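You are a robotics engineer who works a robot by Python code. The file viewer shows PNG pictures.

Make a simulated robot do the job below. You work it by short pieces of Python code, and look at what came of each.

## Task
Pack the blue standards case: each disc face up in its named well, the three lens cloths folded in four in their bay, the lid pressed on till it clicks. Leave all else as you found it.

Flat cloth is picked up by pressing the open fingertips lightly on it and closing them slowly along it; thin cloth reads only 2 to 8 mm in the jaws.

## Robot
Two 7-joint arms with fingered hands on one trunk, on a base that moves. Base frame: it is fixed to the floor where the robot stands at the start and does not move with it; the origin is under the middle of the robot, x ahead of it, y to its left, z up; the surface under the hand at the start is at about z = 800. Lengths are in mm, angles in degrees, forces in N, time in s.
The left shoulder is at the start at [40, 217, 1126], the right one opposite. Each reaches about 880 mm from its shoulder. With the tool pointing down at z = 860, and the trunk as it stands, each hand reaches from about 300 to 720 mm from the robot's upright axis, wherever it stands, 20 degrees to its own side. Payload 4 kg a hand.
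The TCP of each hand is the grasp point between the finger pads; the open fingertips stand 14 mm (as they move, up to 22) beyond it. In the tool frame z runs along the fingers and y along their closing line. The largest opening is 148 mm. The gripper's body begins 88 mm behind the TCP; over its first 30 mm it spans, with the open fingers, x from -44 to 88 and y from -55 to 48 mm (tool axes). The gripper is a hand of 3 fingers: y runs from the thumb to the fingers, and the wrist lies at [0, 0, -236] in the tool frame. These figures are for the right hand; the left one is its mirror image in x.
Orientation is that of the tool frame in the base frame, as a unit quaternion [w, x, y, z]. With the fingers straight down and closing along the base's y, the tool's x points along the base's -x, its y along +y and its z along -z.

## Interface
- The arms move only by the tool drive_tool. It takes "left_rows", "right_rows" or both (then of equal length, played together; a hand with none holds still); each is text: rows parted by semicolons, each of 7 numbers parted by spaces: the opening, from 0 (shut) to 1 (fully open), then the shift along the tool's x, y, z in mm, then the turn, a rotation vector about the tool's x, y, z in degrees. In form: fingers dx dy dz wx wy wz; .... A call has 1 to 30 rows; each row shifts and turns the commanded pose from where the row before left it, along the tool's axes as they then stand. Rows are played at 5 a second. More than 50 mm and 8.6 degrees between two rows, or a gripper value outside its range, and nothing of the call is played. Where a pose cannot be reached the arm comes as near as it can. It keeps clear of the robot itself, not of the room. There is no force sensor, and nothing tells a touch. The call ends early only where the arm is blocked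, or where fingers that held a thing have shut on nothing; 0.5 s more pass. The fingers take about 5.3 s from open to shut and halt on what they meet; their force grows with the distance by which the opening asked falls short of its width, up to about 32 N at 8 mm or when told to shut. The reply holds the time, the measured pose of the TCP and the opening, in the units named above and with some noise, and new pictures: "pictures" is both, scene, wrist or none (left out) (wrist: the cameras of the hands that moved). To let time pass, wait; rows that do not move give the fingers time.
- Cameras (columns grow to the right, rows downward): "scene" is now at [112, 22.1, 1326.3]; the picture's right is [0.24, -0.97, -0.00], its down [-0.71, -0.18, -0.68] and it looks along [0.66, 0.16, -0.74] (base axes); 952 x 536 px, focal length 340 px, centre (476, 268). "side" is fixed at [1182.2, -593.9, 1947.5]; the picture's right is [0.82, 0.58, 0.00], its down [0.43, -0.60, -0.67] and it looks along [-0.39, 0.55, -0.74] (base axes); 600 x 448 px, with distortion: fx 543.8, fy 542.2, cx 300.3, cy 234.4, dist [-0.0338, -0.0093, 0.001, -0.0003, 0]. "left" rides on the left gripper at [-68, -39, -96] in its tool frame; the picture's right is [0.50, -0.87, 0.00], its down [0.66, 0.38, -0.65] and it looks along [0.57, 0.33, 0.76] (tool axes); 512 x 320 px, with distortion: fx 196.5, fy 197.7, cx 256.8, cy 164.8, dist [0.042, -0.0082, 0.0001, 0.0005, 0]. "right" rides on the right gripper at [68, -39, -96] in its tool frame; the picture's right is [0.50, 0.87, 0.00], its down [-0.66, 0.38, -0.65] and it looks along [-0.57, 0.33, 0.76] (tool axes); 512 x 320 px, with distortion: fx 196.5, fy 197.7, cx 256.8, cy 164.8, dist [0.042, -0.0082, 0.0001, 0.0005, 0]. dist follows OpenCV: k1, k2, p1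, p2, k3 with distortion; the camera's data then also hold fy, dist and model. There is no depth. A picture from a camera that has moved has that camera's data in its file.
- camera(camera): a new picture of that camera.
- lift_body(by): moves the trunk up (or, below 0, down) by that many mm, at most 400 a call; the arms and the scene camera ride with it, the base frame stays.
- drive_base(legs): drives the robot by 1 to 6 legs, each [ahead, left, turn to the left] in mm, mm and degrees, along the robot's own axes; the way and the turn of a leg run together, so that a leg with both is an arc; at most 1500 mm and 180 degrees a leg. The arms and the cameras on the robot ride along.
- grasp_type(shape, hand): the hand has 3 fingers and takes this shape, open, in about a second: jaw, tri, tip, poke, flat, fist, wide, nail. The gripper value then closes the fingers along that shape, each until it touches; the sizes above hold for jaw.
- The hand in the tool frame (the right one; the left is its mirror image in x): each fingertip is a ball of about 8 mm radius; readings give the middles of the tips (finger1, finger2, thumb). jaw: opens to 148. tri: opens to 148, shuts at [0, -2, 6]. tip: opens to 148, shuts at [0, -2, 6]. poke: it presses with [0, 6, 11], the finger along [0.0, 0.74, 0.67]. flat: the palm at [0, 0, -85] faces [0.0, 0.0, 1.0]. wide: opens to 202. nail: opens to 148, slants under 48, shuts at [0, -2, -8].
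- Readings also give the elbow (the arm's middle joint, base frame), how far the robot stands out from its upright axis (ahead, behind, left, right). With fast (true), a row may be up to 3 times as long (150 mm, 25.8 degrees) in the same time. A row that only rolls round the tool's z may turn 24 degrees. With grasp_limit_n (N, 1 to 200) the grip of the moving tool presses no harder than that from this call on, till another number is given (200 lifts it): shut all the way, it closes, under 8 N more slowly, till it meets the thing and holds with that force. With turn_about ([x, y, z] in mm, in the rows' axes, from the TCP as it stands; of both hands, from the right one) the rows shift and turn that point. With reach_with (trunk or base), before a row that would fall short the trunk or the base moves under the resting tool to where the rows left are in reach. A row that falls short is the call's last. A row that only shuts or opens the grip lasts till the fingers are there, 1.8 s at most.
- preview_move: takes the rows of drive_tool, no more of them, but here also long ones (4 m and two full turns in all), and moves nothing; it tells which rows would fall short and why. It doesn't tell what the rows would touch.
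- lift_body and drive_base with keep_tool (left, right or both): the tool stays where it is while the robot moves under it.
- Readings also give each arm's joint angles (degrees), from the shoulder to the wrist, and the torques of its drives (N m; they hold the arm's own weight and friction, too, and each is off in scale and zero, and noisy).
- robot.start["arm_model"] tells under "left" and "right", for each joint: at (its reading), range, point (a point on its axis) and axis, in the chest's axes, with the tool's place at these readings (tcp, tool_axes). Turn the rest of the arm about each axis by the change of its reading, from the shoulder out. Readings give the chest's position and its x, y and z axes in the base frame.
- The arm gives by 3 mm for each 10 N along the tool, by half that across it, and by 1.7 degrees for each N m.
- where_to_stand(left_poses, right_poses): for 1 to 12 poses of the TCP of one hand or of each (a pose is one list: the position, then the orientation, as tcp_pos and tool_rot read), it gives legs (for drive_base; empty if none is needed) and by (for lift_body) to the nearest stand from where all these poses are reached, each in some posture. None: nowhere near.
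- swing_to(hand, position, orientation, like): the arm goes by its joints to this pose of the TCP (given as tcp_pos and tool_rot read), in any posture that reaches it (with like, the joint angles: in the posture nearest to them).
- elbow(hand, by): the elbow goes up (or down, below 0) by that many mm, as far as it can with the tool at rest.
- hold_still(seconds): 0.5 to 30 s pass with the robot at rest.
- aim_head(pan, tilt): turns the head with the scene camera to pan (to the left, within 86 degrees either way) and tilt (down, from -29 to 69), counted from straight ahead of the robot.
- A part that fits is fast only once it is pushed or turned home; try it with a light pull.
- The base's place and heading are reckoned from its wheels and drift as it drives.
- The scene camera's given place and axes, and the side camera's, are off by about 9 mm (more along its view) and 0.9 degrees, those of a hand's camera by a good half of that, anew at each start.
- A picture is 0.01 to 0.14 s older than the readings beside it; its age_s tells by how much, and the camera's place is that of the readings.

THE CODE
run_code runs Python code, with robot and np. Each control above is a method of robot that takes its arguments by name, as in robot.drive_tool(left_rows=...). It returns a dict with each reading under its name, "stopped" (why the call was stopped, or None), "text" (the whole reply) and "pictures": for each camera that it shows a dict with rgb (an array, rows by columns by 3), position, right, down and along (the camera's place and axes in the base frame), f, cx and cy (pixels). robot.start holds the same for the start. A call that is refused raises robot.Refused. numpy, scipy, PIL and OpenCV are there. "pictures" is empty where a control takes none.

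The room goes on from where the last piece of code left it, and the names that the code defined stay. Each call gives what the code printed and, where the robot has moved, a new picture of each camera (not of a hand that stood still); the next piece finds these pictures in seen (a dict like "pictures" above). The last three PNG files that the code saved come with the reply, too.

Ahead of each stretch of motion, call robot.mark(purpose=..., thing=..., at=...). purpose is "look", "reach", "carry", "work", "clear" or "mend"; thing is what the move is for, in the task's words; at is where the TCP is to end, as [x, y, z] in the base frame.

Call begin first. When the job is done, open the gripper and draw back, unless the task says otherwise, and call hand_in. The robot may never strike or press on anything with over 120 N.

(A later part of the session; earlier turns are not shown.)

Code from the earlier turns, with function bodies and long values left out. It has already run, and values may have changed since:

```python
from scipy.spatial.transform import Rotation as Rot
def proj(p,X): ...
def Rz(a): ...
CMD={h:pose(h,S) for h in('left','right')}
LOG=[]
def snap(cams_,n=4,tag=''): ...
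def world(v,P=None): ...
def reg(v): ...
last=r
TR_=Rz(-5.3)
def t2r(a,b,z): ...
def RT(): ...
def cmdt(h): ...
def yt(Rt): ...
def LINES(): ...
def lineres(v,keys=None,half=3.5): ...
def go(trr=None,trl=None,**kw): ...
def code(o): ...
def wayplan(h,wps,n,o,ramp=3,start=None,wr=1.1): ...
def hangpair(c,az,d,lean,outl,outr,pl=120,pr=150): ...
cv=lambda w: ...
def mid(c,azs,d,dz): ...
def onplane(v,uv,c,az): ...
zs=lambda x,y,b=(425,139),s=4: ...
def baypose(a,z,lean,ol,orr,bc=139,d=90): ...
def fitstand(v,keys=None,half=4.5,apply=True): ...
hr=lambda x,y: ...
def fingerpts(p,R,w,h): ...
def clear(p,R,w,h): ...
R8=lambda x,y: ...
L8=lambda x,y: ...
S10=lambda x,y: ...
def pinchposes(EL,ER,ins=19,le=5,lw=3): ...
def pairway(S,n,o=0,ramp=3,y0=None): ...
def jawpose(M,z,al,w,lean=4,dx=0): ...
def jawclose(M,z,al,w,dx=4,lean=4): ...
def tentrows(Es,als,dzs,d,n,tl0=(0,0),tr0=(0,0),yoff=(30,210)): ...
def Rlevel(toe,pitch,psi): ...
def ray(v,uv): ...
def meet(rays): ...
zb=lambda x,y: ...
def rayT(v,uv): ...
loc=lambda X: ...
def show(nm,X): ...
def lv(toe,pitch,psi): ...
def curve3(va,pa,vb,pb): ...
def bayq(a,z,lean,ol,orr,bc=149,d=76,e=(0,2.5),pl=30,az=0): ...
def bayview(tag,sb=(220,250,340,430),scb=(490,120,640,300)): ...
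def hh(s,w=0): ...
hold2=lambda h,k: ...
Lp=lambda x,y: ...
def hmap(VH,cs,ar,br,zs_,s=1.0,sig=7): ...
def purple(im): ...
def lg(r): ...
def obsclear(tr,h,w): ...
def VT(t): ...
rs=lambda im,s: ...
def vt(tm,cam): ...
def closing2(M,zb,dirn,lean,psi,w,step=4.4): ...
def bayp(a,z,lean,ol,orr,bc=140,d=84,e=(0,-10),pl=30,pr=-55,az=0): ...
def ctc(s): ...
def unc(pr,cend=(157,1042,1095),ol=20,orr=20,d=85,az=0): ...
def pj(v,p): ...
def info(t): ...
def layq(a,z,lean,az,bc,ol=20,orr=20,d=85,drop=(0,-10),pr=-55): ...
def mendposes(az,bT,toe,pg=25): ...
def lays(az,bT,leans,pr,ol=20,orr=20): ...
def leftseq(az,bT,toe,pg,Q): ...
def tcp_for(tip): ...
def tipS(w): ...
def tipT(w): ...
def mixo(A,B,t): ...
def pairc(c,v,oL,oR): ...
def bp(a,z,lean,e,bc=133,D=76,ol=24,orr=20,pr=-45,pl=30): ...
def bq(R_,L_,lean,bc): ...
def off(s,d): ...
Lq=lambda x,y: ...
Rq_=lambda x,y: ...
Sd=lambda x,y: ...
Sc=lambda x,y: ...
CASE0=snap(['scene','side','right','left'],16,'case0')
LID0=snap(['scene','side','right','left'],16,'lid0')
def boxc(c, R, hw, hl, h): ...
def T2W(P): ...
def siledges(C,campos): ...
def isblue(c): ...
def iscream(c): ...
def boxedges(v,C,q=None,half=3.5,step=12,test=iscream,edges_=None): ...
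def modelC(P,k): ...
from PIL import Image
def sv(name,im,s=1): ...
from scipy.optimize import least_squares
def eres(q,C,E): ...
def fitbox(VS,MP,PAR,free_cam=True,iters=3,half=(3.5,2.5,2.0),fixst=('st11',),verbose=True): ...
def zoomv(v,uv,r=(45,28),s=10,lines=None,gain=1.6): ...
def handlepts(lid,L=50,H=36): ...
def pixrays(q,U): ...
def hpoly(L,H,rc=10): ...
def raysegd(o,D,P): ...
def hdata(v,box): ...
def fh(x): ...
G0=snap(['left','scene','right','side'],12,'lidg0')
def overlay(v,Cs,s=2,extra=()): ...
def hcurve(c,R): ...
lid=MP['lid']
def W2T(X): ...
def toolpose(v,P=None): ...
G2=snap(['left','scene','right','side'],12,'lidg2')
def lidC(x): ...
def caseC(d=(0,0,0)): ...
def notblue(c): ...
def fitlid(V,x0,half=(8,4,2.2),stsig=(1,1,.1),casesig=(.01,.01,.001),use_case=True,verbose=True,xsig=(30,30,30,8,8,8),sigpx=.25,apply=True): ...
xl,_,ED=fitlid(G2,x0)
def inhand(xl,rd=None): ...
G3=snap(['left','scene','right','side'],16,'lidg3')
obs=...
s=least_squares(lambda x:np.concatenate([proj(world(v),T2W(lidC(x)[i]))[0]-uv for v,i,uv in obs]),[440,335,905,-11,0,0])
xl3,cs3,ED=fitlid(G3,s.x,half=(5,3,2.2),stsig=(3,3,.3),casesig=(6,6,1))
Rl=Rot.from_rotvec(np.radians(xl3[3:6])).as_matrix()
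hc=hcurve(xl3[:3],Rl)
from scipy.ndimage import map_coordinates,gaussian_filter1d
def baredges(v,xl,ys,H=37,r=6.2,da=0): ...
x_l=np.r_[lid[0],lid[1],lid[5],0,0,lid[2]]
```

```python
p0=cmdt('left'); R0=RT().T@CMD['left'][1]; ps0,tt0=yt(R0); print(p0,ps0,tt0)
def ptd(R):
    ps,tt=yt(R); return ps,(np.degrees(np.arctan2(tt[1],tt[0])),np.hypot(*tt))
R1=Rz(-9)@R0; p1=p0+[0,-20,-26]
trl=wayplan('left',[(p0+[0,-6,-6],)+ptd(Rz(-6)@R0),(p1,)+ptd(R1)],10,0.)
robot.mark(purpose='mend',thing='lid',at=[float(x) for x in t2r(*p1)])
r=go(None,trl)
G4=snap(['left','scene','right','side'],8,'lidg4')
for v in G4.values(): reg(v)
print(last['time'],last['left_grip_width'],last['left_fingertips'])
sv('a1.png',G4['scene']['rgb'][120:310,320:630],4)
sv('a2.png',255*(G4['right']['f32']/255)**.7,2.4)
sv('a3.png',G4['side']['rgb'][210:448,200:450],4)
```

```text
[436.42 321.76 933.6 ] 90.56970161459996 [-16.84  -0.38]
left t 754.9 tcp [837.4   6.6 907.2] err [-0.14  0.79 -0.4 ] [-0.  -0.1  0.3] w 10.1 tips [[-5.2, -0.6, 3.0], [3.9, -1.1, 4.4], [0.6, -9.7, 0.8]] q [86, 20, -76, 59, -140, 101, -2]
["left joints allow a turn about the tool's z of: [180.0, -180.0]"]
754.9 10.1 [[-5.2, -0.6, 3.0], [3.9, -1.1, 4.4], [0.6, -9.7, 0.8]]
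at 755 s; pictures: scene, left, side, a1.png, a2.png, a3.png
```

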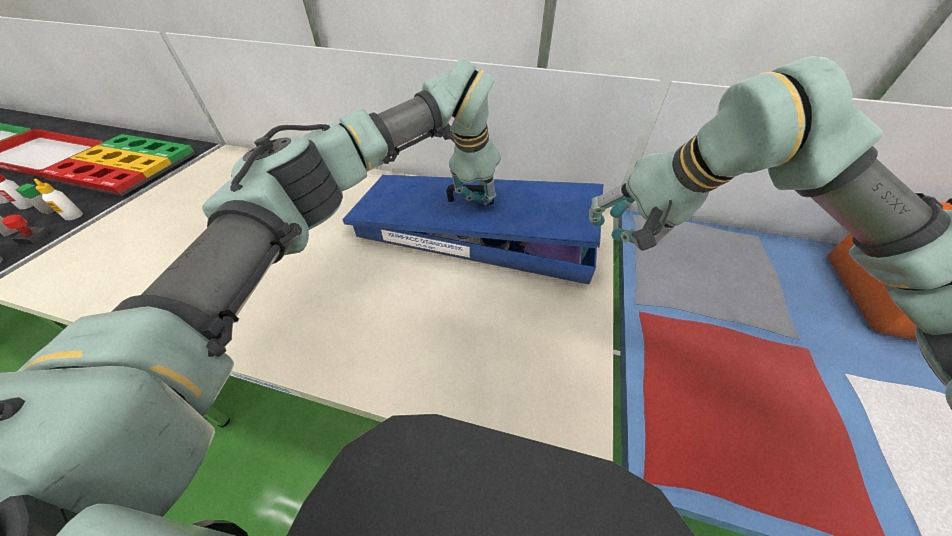

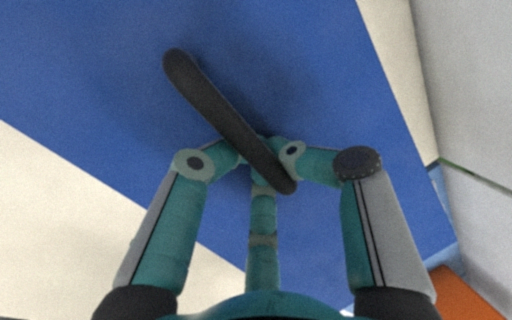

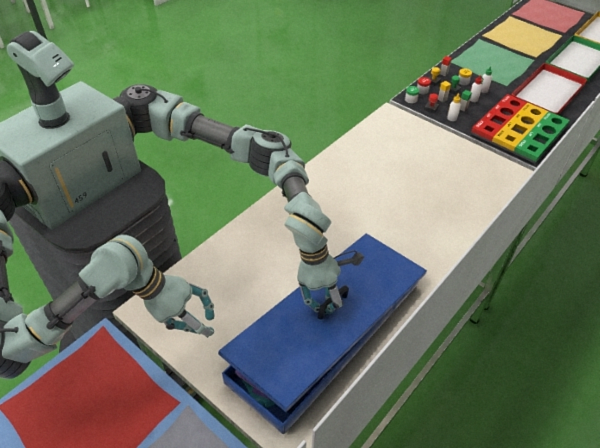

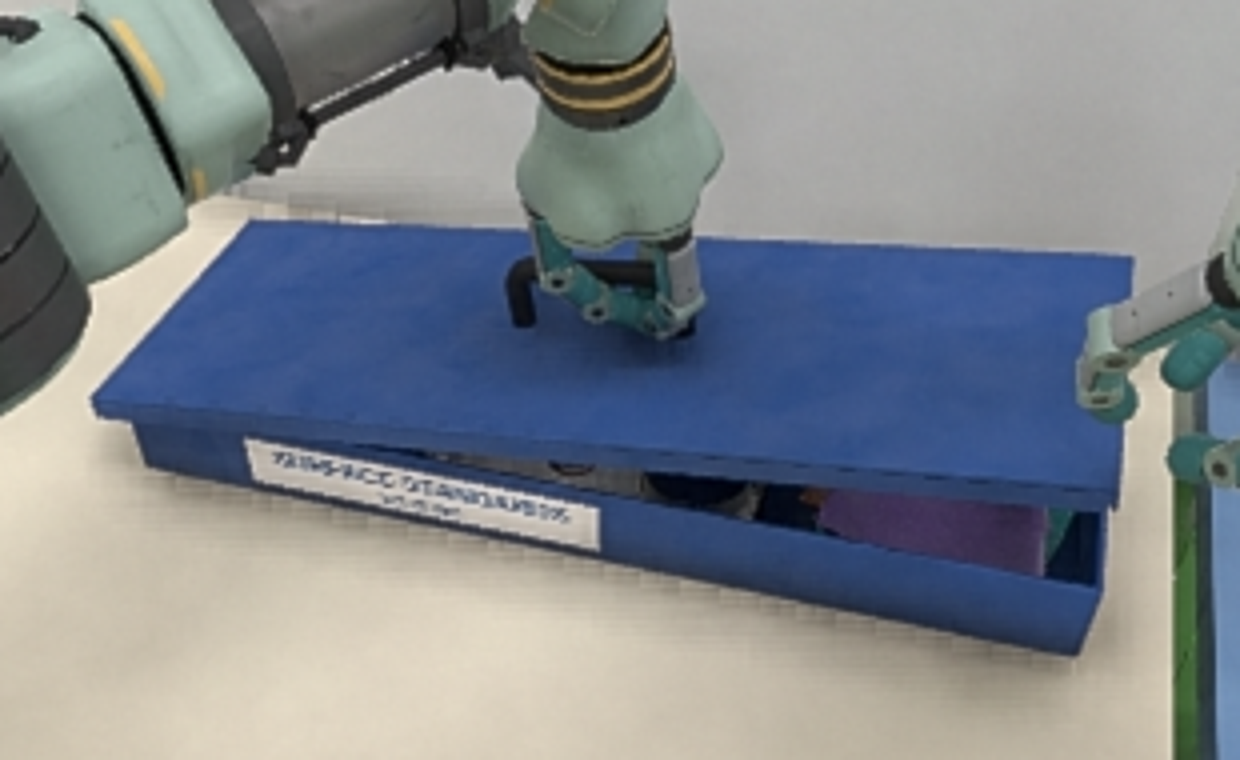

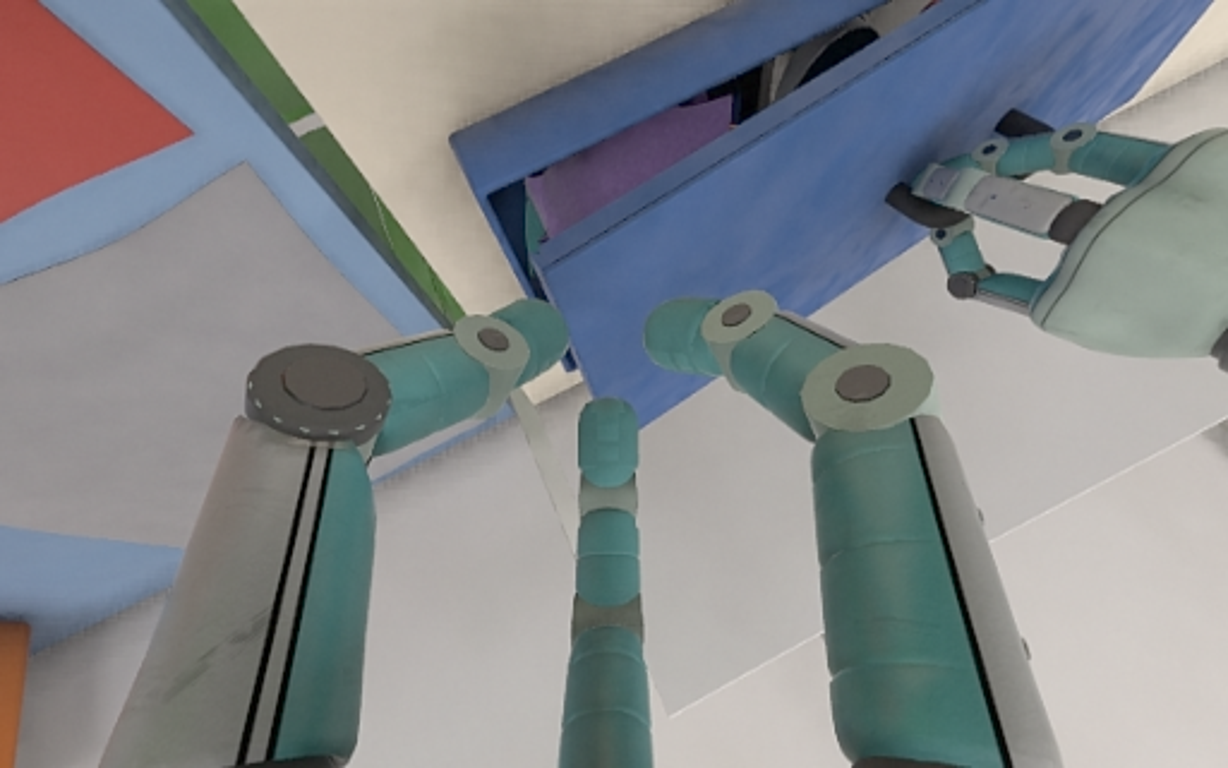

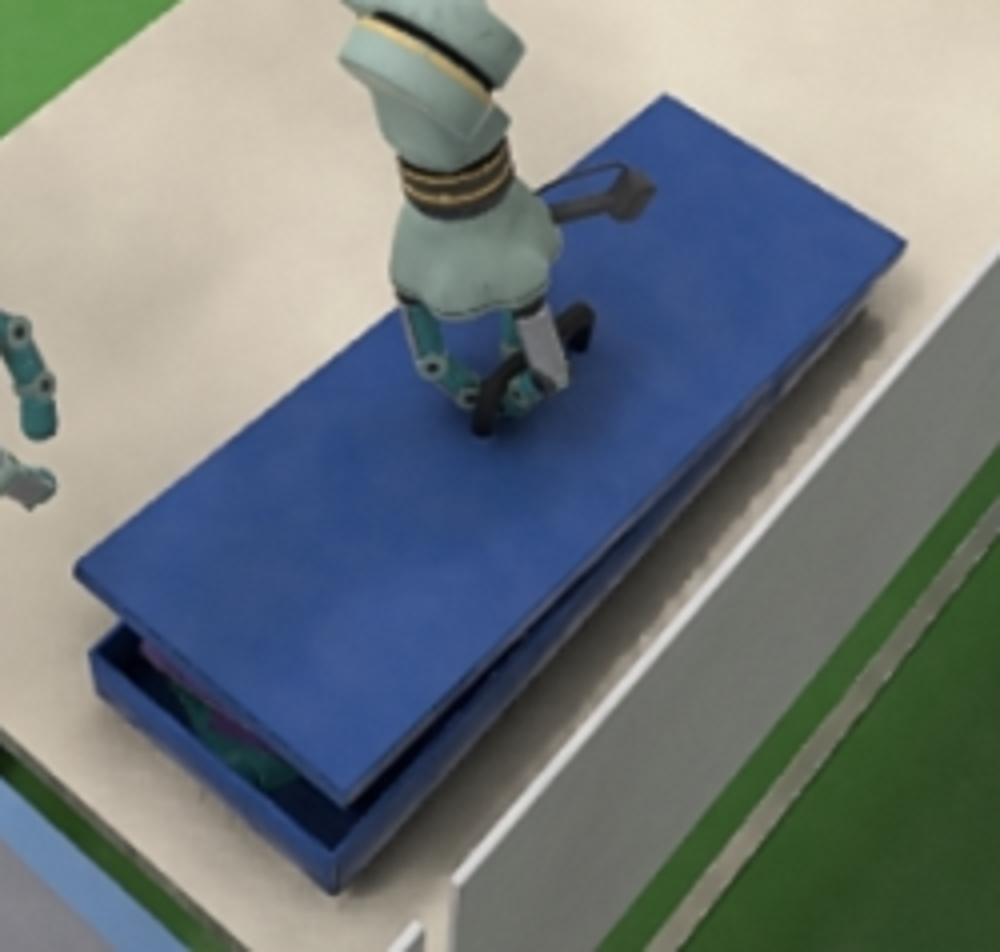

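```python
obs=[(G4['scene'],3,(342.4,218.9)),(G4['scene'],2,(381.9,174.6)),(G4['scene'],1,(603.1,183.9)),(G4['scene'],0,(599.4,240.9)),(G4['side'],3,(365.9,233.1)),(G4['side'],2,(426.4,269.9)),(G4['side'],1,(285.1,408.4)),(G4['side'],0,(218.1,351.6))]
s=least_squares(lambda x:np.concatenate([proj(world(v),T2W(lidC(x)[i]))[0]-uv for v,i,uv in obs]),[440,335,905,-11,0,0]); print(s.x,s.fun)
xl4,cs4,ED=fitlid(G4,s.x,half=(5,3,2.2),stsig=(1,1,.1),casesig=(3,3,.5))
print(inhand(xl4),cmdt('left'))
print(lidC(xl4)); print(caseC(cs4)[:4])
Rl=Rot.from_rotvec(np.radians(xl4[3:6])).as_matrix(); print('rim corners in lid frame',(caseC(cs4)[:4]-xl4[:3])@Rl)
hc=hcurve(xl4[:3],Rl)
Image.fromarray(overlay(G4['left'],[(lidC(xl4),(255,0,0))],2,[(hc,(255,255,0))])).save('a1.png')
Image.fromarray(zoomv(G4['right'],(240,110),r=(60,45),s=9)).save('a2.png')
```

```text
[439.96 323.49 886.82  -7.61   0.39  -0.36] [-0.73  0.51  0.75 -0.22  0.48 -0.18  1.09  1.24 -0.19 -0.6   0.56  0.51  1.58  0.32  0.2  -1.33]
lid [439.48 324.31 885.39  -7.66  -0.11  -0.37] +- [0.17 0.2  0.22 0.04 0.11 0.03]
stand [-4.59  2.57  0.58] case shift [ 0.37 -0.1  -0.  ]
v_left_lidg4 [-0.15 -0.25 -1.28  0.    0.09 -0.1 ]
v_scene_lidg4 [ 0.05  0.27  0.1  -0.05  0.02  0.03]
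v_right_lidg4 [-0.17 -0.55  0.62  0.02 -0.11  0.02]
left_lidg4 lid {(0, 1): (1, 1.25, 0.0), (1, 2): (19, 0.0, 0.03), (0, 3): (19, 0.0, 0.03)}
left_lidg4 case {}
scene_lidg4 lid {(0, 1): (10, 0.01, 0.08), (1, 2): (55, 0.0, 0.19), (2, 3): (22, -0.0, 0.13), (4, 7): (4, 0.51, 0.57)}
scene_lidg4 case {(0, 1): (5, -0.07, 0.21), (4, 7): (37, -0.03, 0.05), (0, 4): (4, -0.01, 0.06), (3, 7): (3, 0.29, 0.06)}
right_lidg4 lid {(1, 2): (31, 0.02, 0.06), (2, 3): (6, 0.05, 0.06), (4, 5): (6, -0.1, 0.07)}
right_lidg4 case {(0, 1): (11, 0.07, 0.09), (4, 7): (17, 0.01, 0.09), (0, 4): (4, -0.1, 0.02)}
side_lidg4 lid {(2, 3): (22, 0.02, 0.03), (0, 3): (49, -0.03, 0.05), (5, 6): (7, -0.56, 0.23), (4, 5): (4, 0.64, 0.03)}
side_lidg4 case {(0, 3): (2, -0.0, 0.0), (4, 5): (20, -0.06, 0.23), (0, 4): (4, 0.19, 0.04)}
(array([-26.9 ,  -3.4 , -12.84]), array([[-0.13, -0.98, -0.14],
       [-0.95,  0.17, -0.27],
       [ 0.29,  0.09, -0.95]])) [436.34 301.61 907.6 ]
[[340.4   58.76 920.97]
 [535.    57.52 921.43]
 [538.56 589.86 849.81]
 [343.97 591.1  849.34]
 [340.42  57.33 910.37]
 [535.01  56.09 910.83]
 [538.58 588.44 839.21]
 [343.98 589.68 838.74]]
[[351.35  48.03 849.66]
 [529.53  48.29 849.66]
 [528.78 571.46 849.66]
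 [350.6  571.21 849.66]]
rim corners in lid frame [[ -86.45 -269.63  -72.12]
 [  91.72 -268.19  -72.36]
 [  87.63  250.3    -2.59]
 [ -90.54  248.86   -2.35]]
at 755 s; pictures: a1.png, a2.png
```

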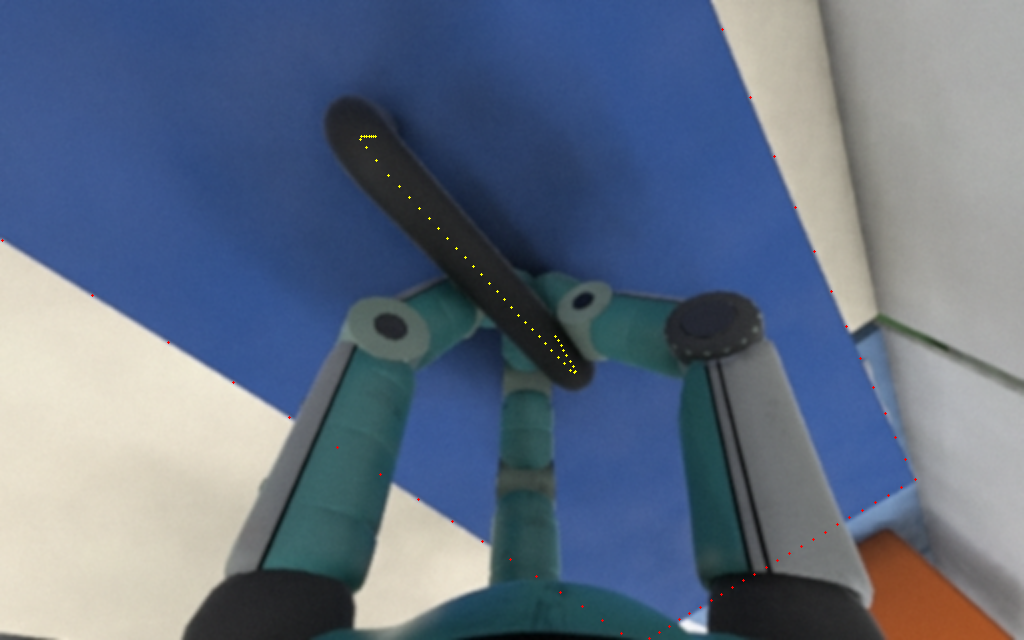

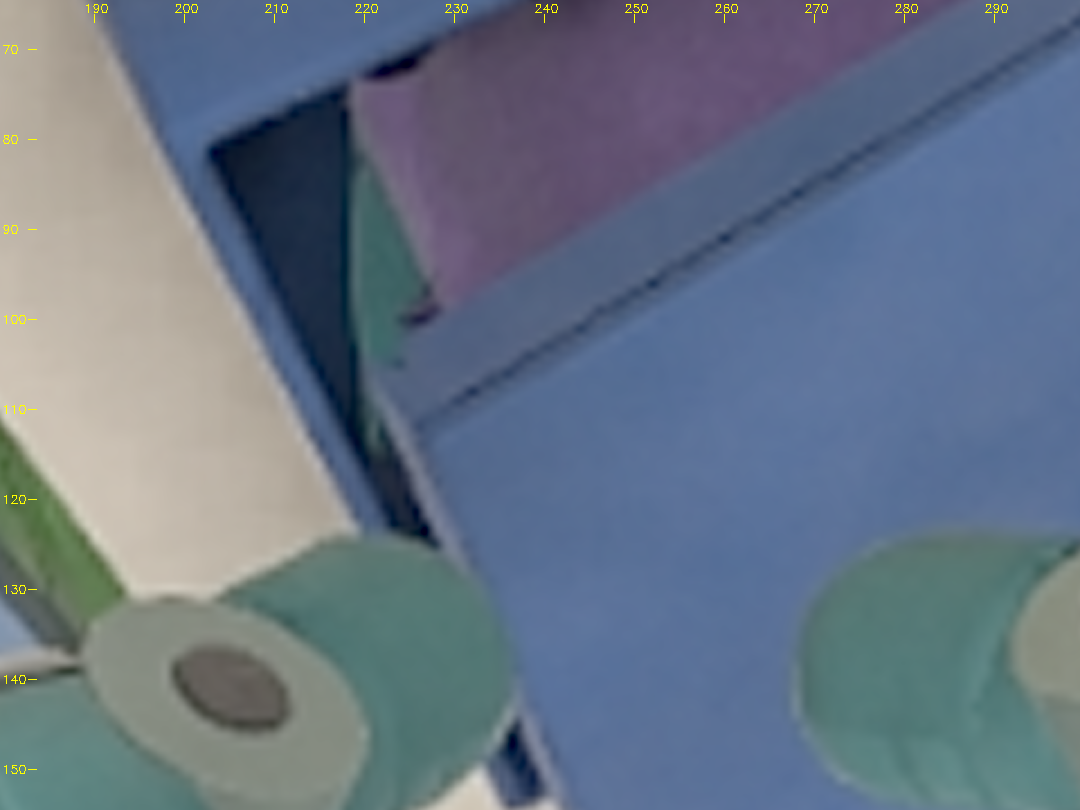

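```python
p0=cmdt('left'); R0=RT().T@CMD['left'][1]
Rl=Rot.from_rotvec(np.radians(xl4[3:6])).as_matrix(); cr0=xl4[:3]+Rl@[0,-27,35.5]; print(cr0)
CC=caseC(cs4)[:4]; bL=CC[2:,1].mean(); aC=CC[:,0].mean(); zR=CC[0,2]
def cradle(th,yr=261.6):
    t=np.radians(th); L=yr+27; return np.array([aC,bL-(L*np.cos(t)-38*np.sin(t)),zR+L*np.sin(t)+38*np.cos(t)])
print(cradle(7.66,249.6),cradle(1.8),cradle(0))
pA=p0+cradle(1.8,261.2)-cr0+[.5,0,0]; pm_=p0+cradle(4.2,258)-cr0+[.3,0,0]
trl=wayplan('left',[(pm_,)+ptd(R0),(pA,)+ptd(R0)],9,0.)
robot.mark(purpose='carry',thing='lid',at=[float(x) for x in t2r(*pA)])
r=go(None,trl)
G5=snap(['left','scene','right','side'],8,'lidg5')
for v in G5.values(): reg(v)
print(last['time'],last['left_grip_width'],last['left_fingertips'],last['left_joint torques'])
xl5,cs5,ED=fitlid(G5,[aC,310.5,860.5,-1.8,0,0],half=(5,3,2.2),stsig=(1,1,.1),casesig=(1,1,.2))
Rl=Rot.from_rotvec(np.radians(xl5[3:6])).as_matrix(); print('rim corners in lid frame',(caseC(cs5)[:4]-xl5[:3])@Rl); print(inhand(xl5),cmdt('left'))
sv('a1.png',G5['scene']['rgb'][120:310,320:630],4)
sv('a2.png',255*(G5['right']['f32']/255)**.7,2.4)
sv('a3.png',G5['side']['rgb'][210:448,200:450],4)
```

```text
[439.25 302.29 924.17]
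[440.06 302.27 924.19] [440.06 284.07 896.7 ] [440.06 282.74 887.66]
left t 756.9 tcp [837.  -10.1 880. ] err [-0.03  1.95 -0.12] [-0.1  0.   0.2] w 10.1 tips [[-4.7, -0.9, 3.3], [4.2, -0.2, 4.4], [0.6, -9.7, 0.8]] q [83, 18, -76, 58, -141, 98, 0]
["left joints allow a turn about the tool's z of: [180.0, -180.0]"]
756.9 10.1 [[-4.7, -0.9, 3.3], [4.2, -0.2, 4.4], [0.6, -9.7, 0.8]] [24.13, -0.8, 6.35, 2.17, 0.03, -0.69, 0.12]
lid [440.31 309.86 861.25  -2.08  -0.14   0.17] +- [0.17 0.2  0.3  0.05 0.07 0.03]
stand [-4.37  2.42  0.64] case shift [0.75 0.02 0.05]
v_left_lidg5 [-0.72 -0.82 -1.77  0.03  0.08 -0.06]
v_scene_lidg5 [ 0.18  0.19  0.02 -0.04  0.04  0.03]
v_right_lidg5 [-0.55  0.06  0.4  -0.01 -0.09 -0.02]
left_lidg5 lid {(0, 1): (8, 0.06, 0.11), (1, 2): (29, -0.01, 0.06), (0, 3): (18, -0.03, 0.08)}
left_lidg5 case {}
scene_lidg5 lid {(0, 1): (14, 0.0, 0.17), (1, 2): (47, -0.0, 0.1), (2, 3): (8, -0.17, 0.46), (4, 7): (26, 0.01, 0.19)}
scene_lidg5 case {(4, 7): (38, -0.01, 0.07), (0, 4): (4, -0.05, 0.01), (3, 7): (2, 0.44, 0.02)}
right_lidg5 lid {(0, 1): (14, 0.01, 0.09), (1, 2): (33, -0.0, 0.08), (2, 3): (6, 0.02, 0.08)}
right_lidg5 case {(4, 7): (17, 0.01, 0.08), (0, 4): (4, 0.06, 0.05)}
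side_lidg5 lid {(2, 3): (22, 0.02, 0.04), (0, 3): (51, -0.01, 0.05), (5, 6): (5, -0.22, 0.62), (4, 5): (2, 0.76, 0.26)}
side_lidg5 case {(4, 5): (20, -0.03, 0.33), (0, 4): (1, 0.39, 0.0)}
rim corners in lid frame [[ -89.18 -260.93  -20.87]
 [  89.   -261.04  -21.3 ]
 [  89.37  261.79   -2.31]
 [ -88.8   261.91   -1.88]]
(array([-24.99,  -4.04, -16.2 ]), array([[-0.15, -0.99, -0.04],
       [-0.95,  0.15, -0.28],
       [ 0.29, -0.01, -0.96]])) [437.73 284.39 880.12]
at 757 s; pictures: scene, left, side, a1.png, a2.png, a3.png
```

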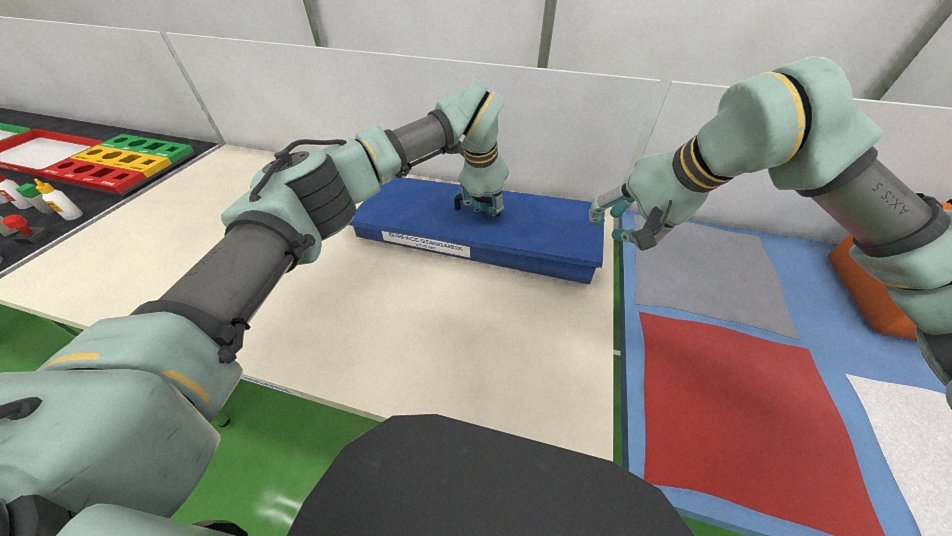

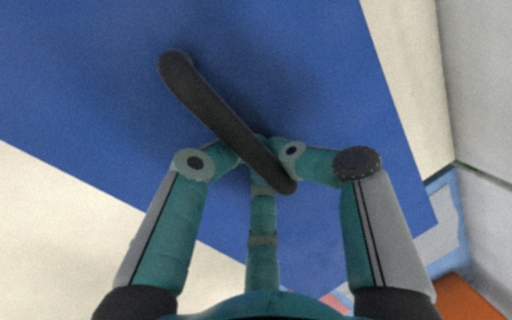

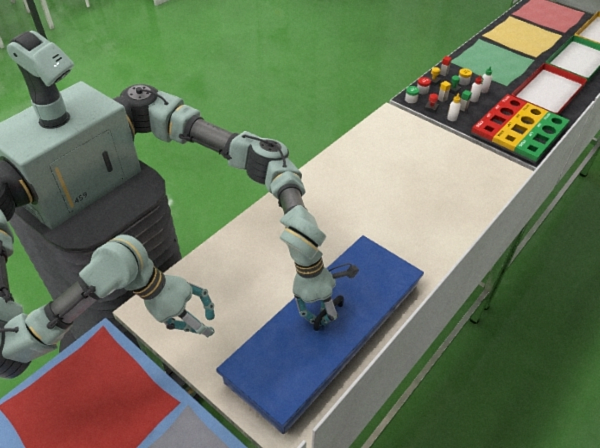

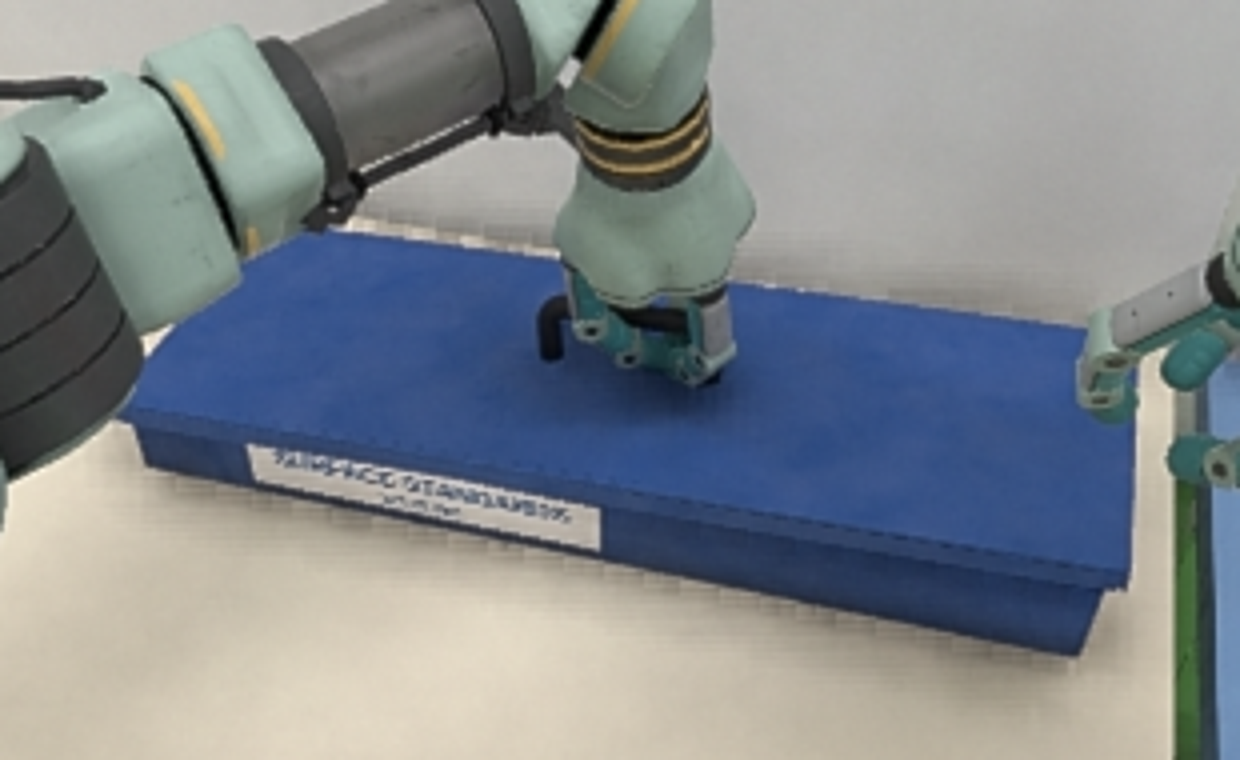

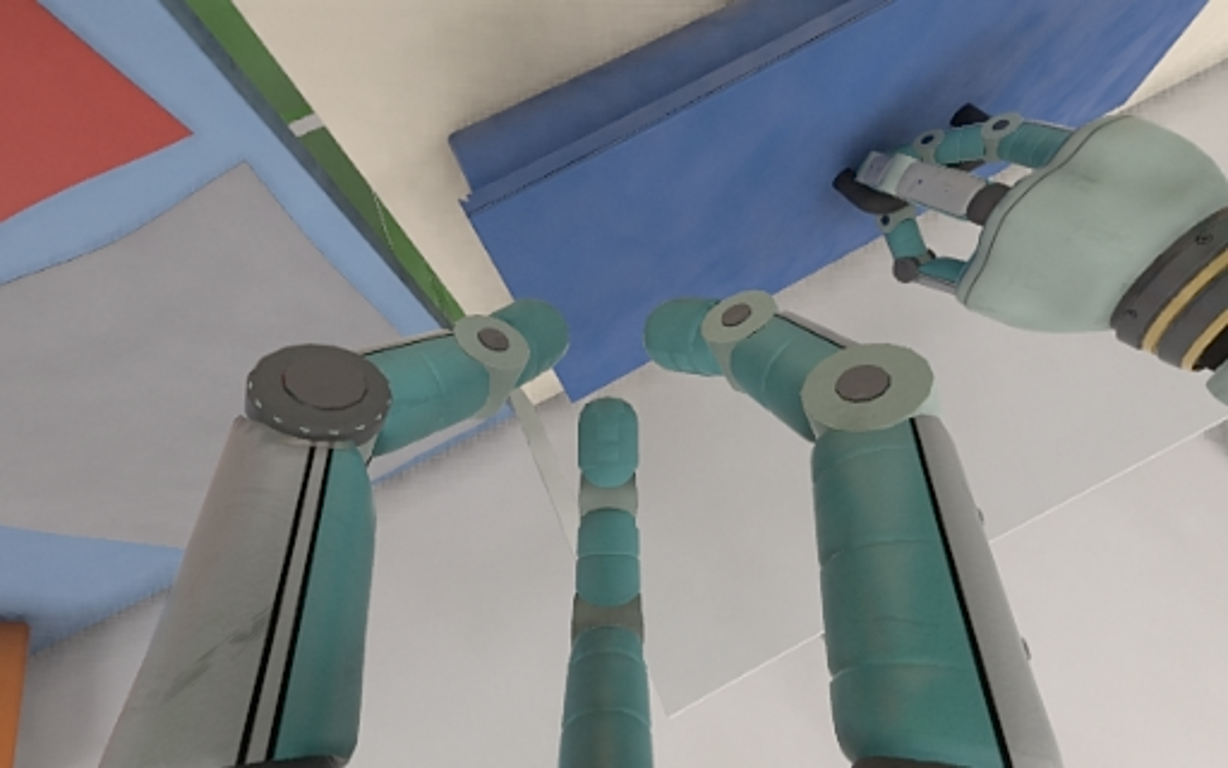

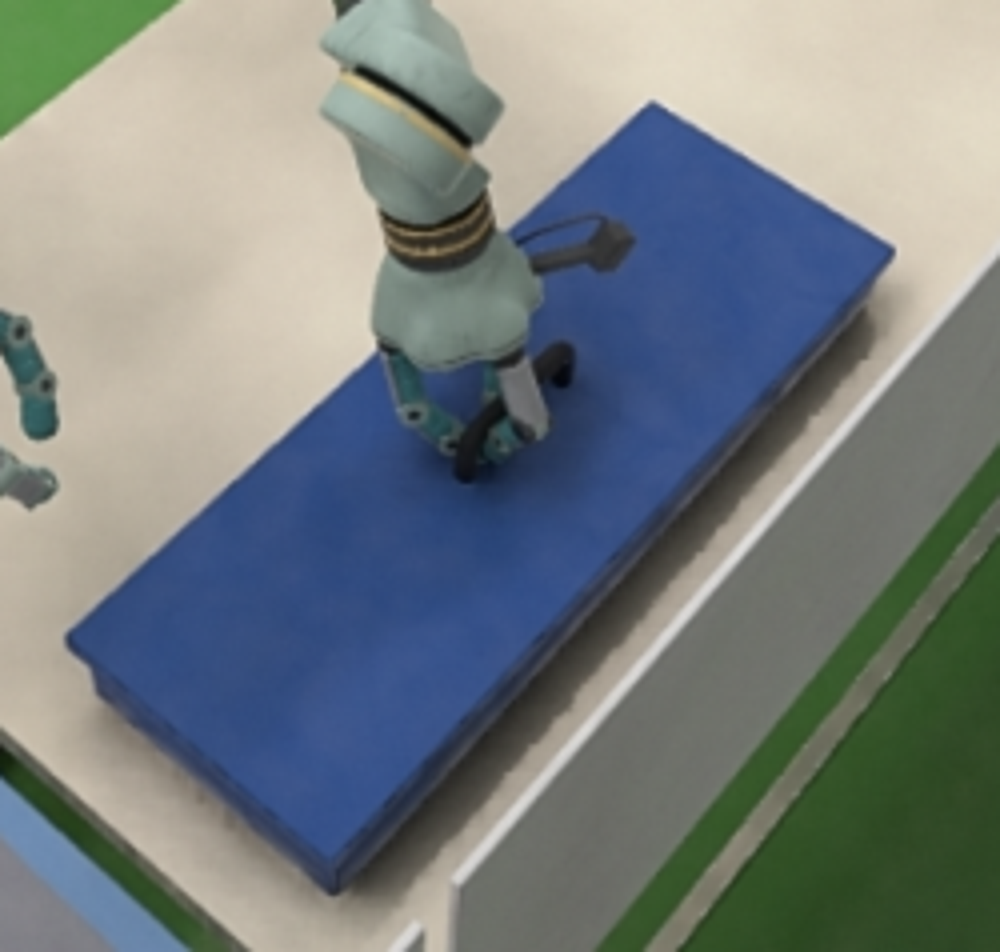

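```python
p0=cmdt('left'); R0=RT().T@CMD['left'][1]; Rr=CMD['left'][1]
zs=[(0,-.3,877.5),(0,-.7,874),(0,-1,870.5),(0,-1,867),(0,0,863.5),(.4,.8,860),(.8,1.2,856.5),(1.2,1.4,853),(1.6,1.4,850.5),(1.8,1.4,849.5),(1.8,1.4,849.5)]
trl=[(0.,t2r(p0[0]+da,p0[1]+db,z),Rr) for da,db,z in zs]
robot.mark(purpose='work',thing='lid',at=[float(x) for x in trl[-1][1]])
tq0=np.array(last['left_joint torques'])
try: r=go(None,trl)
except RuntimeError as e: print(e)
print(last['time'],last['left_grip_width'],last['left_fingertips'],last['left_joint torques'],np.array(last['left_joint torques'])-tq0,last['chest position'],last['chest axes'],last['robot x, y, heading'])
G6=snap(['left','scene','right','side'],8,'lidg6')
for v in G6.values(): reg(v)
xl6,cs6,ED=fitlid(G6,[aC,309.8,852,0,0,0.1],half=(5,3,2.2),stsig=(1,1,.1),casesig=(1,1,.2))
Rl=Rot.from_rotvec(np.radians(xl6[3:6])).as_matrix(); print('rim corners in lid frame',(caseC(cs6)[:4]-xl6[:3])@Rl); print(inhand(xl6),cmdt('left'))
sv('a1.png',G6['scene']['rgb'][120:310,320:630],4)
sv('a2.png',255*(G6['right']['f32']/255)**.7,2.4)
sv('a3.png',G6['side']['rgb'][210:448,200:450],4)
```

```text
left t 759.1 tcp [836.9 -10.5 868.3] err [-2.06  0.34 18.8 ] [-0.5 -0.6  0.1] w 10.6 tips [[-6.3, -1.1, 2.6], [2.4, -0.9, 2.2], [0.6, -9.7, 0.8]] q [81, 17, -75, 57, -141, 96, 0]
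["left joints allow a turn about the tool's z of: [180.0, -180.0]"]
759.1 10.6 [[-6.3, -1.1, 2.6], [2.4, -0.9, 2.2], [0.6, -9.7, 0.8]] [6.97, -2.18, -1.21, -0.8, 0.41, -0.35, -0.12] [-17.16  -1.38  -7.56  -2.97   0.38   0.34  -0.24] [126.8, -91.3, 1119.8] [[0.997, -0.0774, -0.0002], [0.0774, 0.997, 0.0002], [0.0002, -0.0002, 1.0]] [127.4, -90.4, -4.7]
lid [440.72 310.24 852.21   0.08  -0.15   0.44] +- [0.23 0.41 0.44 0.06 0.08 0.04]
stand [-4.28  2.25  0.62] case shift [ 1.4  -0.36 -0.03]
v_left_lidg6 [-0.99 -0.87 -1.79  0.02  0.11 -0.04]
v_scene_lidg6 [ 0.16  0.12  0.03 -0.02  0.05  0.06]
v_right_lidg6 [-0.78  0.28  0.25 -0.01 -0.08  0.03]
left_lidg6 lid {(0, 1): (7, 0.16, 0.12), (1, 2): (27, -0.02, 0.07), (0, 3): (24, -0.02, 0.05)}
left_lidg6 case {}
scene_lidg6 lid {(0, 1): (17, 0.01, 0.19), (1, 2): (44, 0.0, 0.05), (4, 7): (21, 0.02, 0.07)}
scene_lidg6 case {(4, 7): (38, -0.02, 0.07), (0, 4): (2, -0.01, 0.04), (3, 7): (2, 0.5, 0.02)}
right_lidg6 lid {(0, 1): (13, -0.01, 0.07), (1, 2): (32, 0.01, 0.05), (2, 3): (6, -0.02, 0.07)}
right_lidg6 case {(4, 7): (17, 0.02, 0.05), (0, 4): (1, 0.27, 0.0)}
side_lidg6 lid {(2, 3): (22, 0.03, 0.03), (0, 3): (50, 0.01, 0.07), (5, 6): (5, -0.05, 0.9), (4, 5): (10, 1.67, 0.18)}
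side_lidg6 case {}
rim corners in lid frame [[ -90.45 -261.76   -1.98]
 [  87.72 -262.94   -2.44]
 [  91.18  260.23   -3.13]
 [ -86.99  261.41   -2.68]]
(array([-24.9 ,  -5.29, -18.73]), array([[-0.15, -0.99,  0.  ],
       [-0.94,  0.14, -0.3 ],
       [ 0.3 , -0.05, -0.95]])) [439.7  285.31 849.5 ]
at 759 s; pictures: scene, left, side, a1.png, a2.png, a3.png
```

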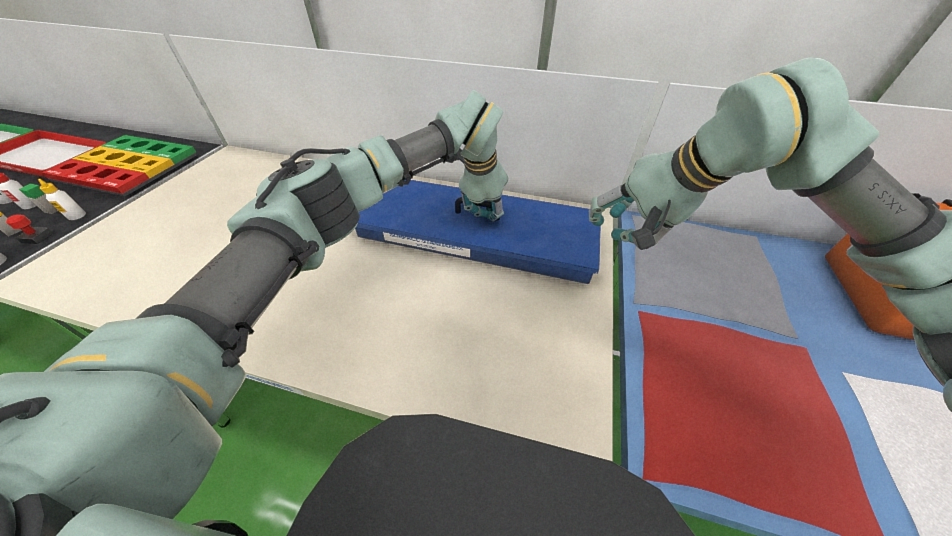

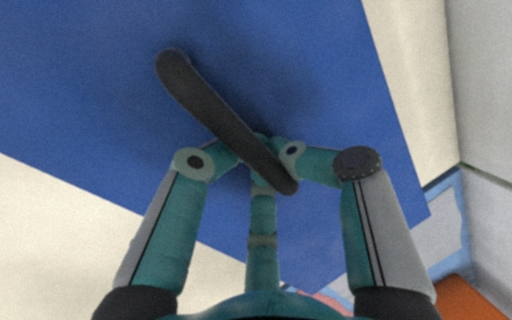

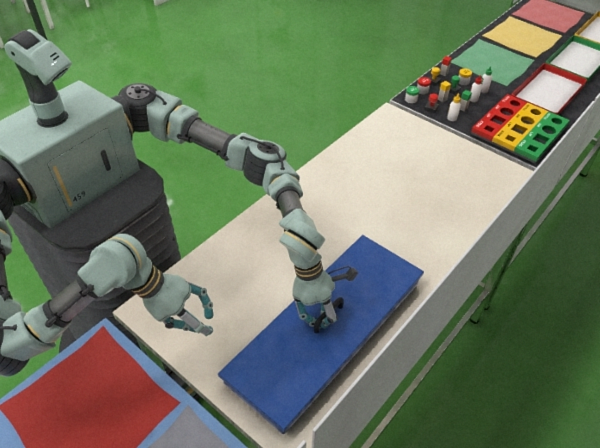

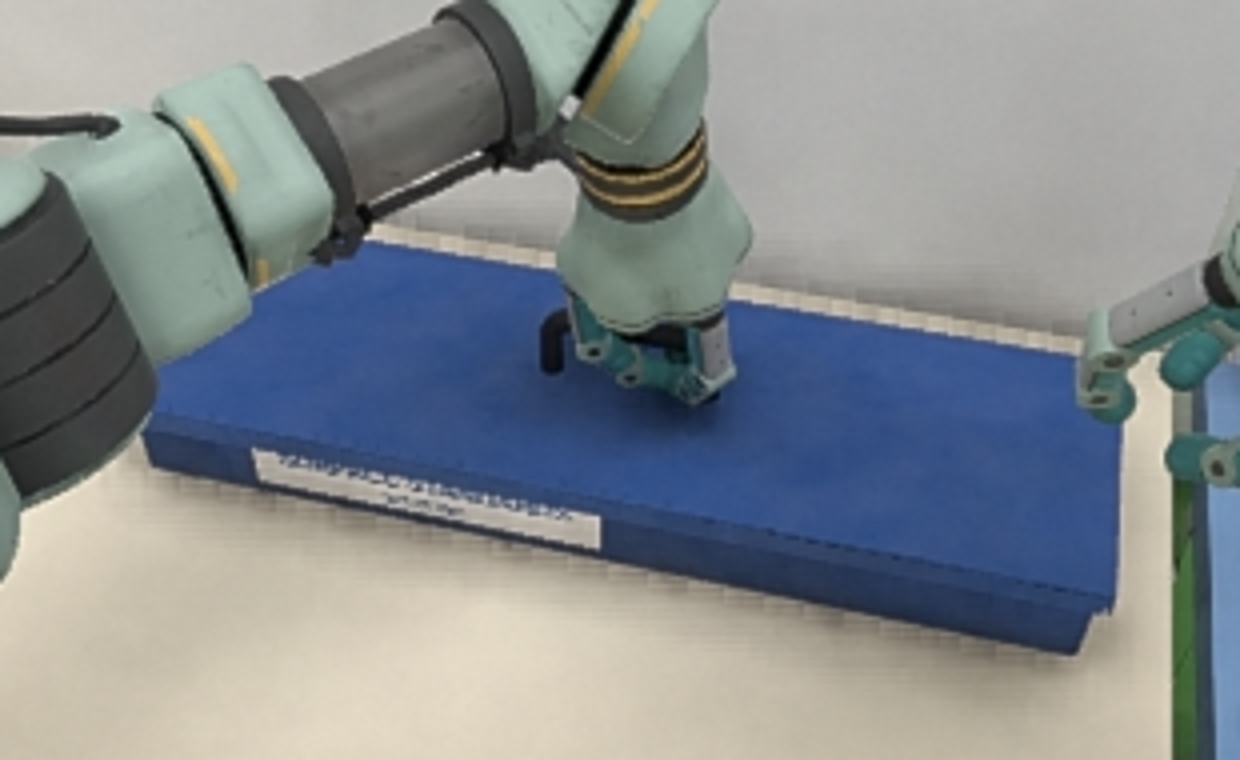

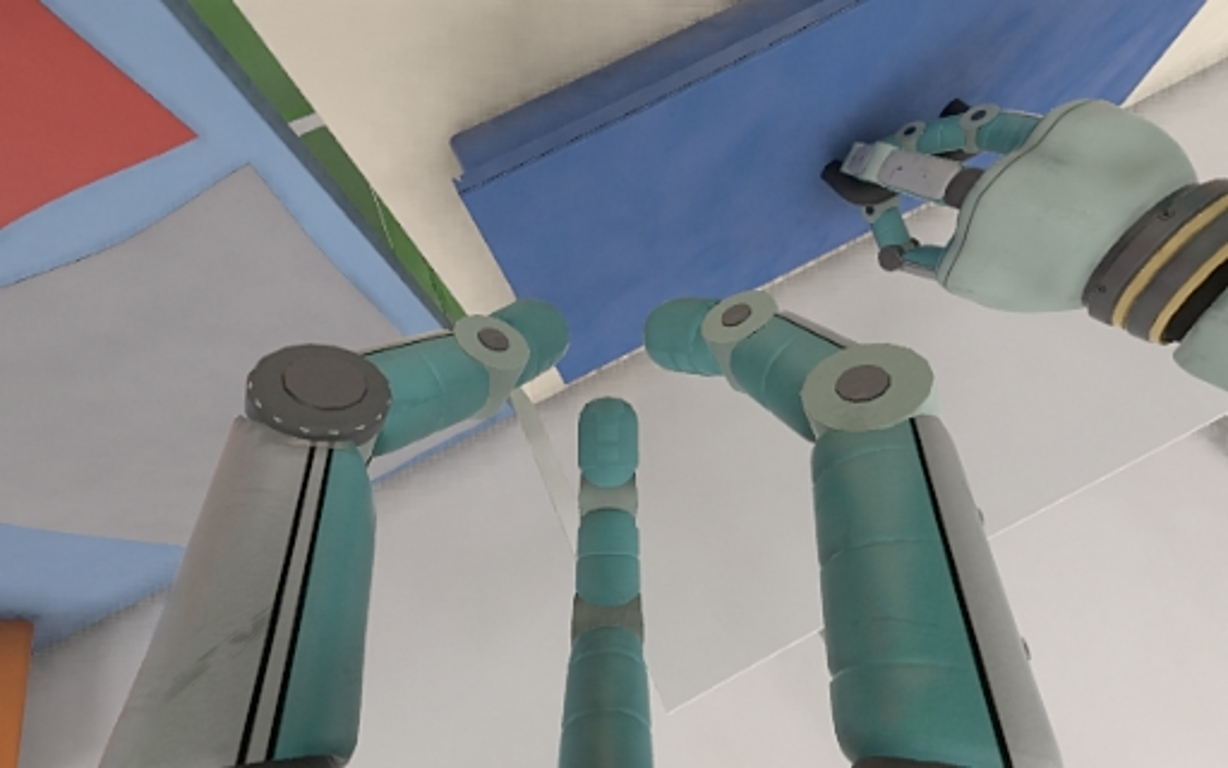

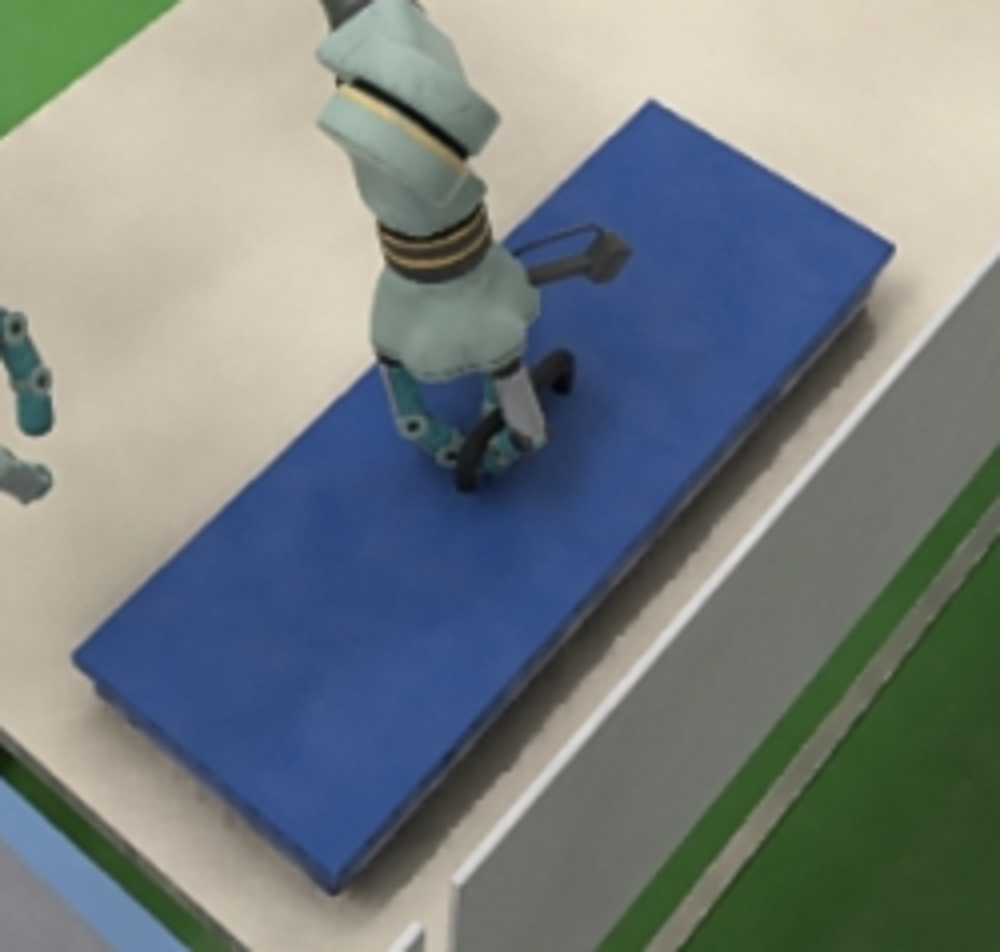

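```python
AM=robot.start['arm_model']['left']; print(AM.keys() if isinstance(AM,dict) else type(AM)); print(AM)
```

```text
dict_keys(['at', 'range', 'point', 'axis', 'slides', 'tcp', 'tool_axes'])
{'at': [101.84, 44.61, -92.6, 90.02, -121.25, 117.54, -83.86], 'range': [[-66.0, 170.0], [-23.0, 147.0], [-147.0, 147.0], [2.0, 144.0], [-164.0, 164.0], [-164.0, 164.0], [-172.0, 172.0]], 'point': [[34.7, 145.7, 1.1], [34.7, 215.8, 1.1], [110.9, 292.8, 17.5], [309.8, 450.9, 58.9], [392.5, 408.8, 72.5], [523.8, 274.4, 91.8], [524.3, 274.5, 36.8]], 'axis': [[0.0, -1.0, -0.0006], [-0.2097, -0.0006, 0.9778], [-0.696, -0.7022, -0.1497], [0.1784, 0.0329, -0.9834], [-0.6953, 0.7114, -0.1024], [0.0875, 0.8608, 0.5014], [-0.009, -0.0005, 1.0]], 'slides': [False, False, False, False, False, False, False], 'tcp': [526.0, 274.6, -143.8], 'tool_axes': [[-1.0, -0.0007, -0.009], [-0.0007, 1.0, 0.0005], [0.009, 0.0005, -1.0]]}
at 759 s; pictures: none, as the robot has not moved
```

```python
def jacL(rd):
    q=np.array(rd['left_joint angles'])-AM['at']; P=np.array(AM['point'],float); A=np.array(AM['axis'],float); t=np.array(AM['tcp'],float)
    for i in range(7):
        R=Rot.from_rotvec(np.radians(q[i])*A[i]).as_matrix(); o=P[i].copy()
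        P[i+1:]=(P[i+1:]-o)@R.T+o; A[i+1:]=A[i+1:]@R.T; t=R@(t-o)+o
    return np.cross(A,t-P)/1000,t
J,t_=jacL(last); print(J,t_)
dt=np.array(last['left_joint torques'])-tq0
print('force',np.linalg.lstsq(J,dt,rcond=None)[0],'vertical only',dt@J[:,2]/(J[:,2]@J[:,2]))
for rd in LOG[-8:]: print(rd['time'],rd['left_joint torques'],rd['left_tcp_pos'],rd['chest axes'][0],rd['chest position'])
```

```text
[[ 0.25 -0.    0.66]
 [ 0.08  0.69 -0.01]
 [ 0.08 -0.14  0.27]
 [-0.1  -0.31  0.09]
 [-0.14 -0.18 -0.03]
 [-0.19  0.03 -0.06]
 [-0.    0.   -0.  ]] [ 697.76  135.23 -247.42]
force [  8.69  -2.99 -29.68] vertical only -26.071634094036163
739.9 [18.04, 0.78, 6.65, 0.27, -0.26, -0.47, 0.02] [768.1, 522.6, 997.8] [0.9962, -0.0873, -0.005] [184.6, 504.2, 1119.7]
744.3 [22.53, 0.45, 3.21, 1.31, -0.3, -0.23, 0.11] [923.0, 615.1, 850.1] [0.9962, -0.0873, -0.0054] [185.2, 505.2, 1119.7]
746.2 [24.41, 0.74, 4.71, 1.29, -0.38, -0.54, 0.02] [922.3, 612.6, 847.8] [0.9962, -0.0873, -0.0056] [185.3, 505.2, 1119.6]
748.6 [25.18, 0.72, 5.98, 0.69, -0.35, -0.5, -0.06] [893.4, 615.7, 933.4] [0.9962, -0.0874, -0.0059] [185.7, 505.4, 1119.6]
752.5 [24.89, -0.23, 6.27, -0.07, -0.34, -0.65, 0.04] [839.6, 25.7, 933.6] [0.997, -0.0778, -0.0057] [132.7, -92.0, 1119.6]
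754.9 [24.14, -0.42, 6.2, 0.5, -0.22, -0.65, 0.01] [837.4, 6.6, 907.2] [0.997, -0.0777, -0.0058] [132.9, -91.6, 1119.6]
756.9 [24.13, -0.8, 6.35, 2.17, 0.03, -0.69, 0.12] [837.0, -10.1, 880.0] [0.997, -0.0775, -0.0059] [133.0, -91.3, 1119.6]
759.1 [6.97, -2.18, -1.21, -0.8, 0.41, -0.35, -0.12] [836.9, -10.5, 868.3] [0.997, -0.0774, -0.0002] [126.8, -91.3, 1119.8]
at 759 s; pictures: none, as the robot has not moved
```

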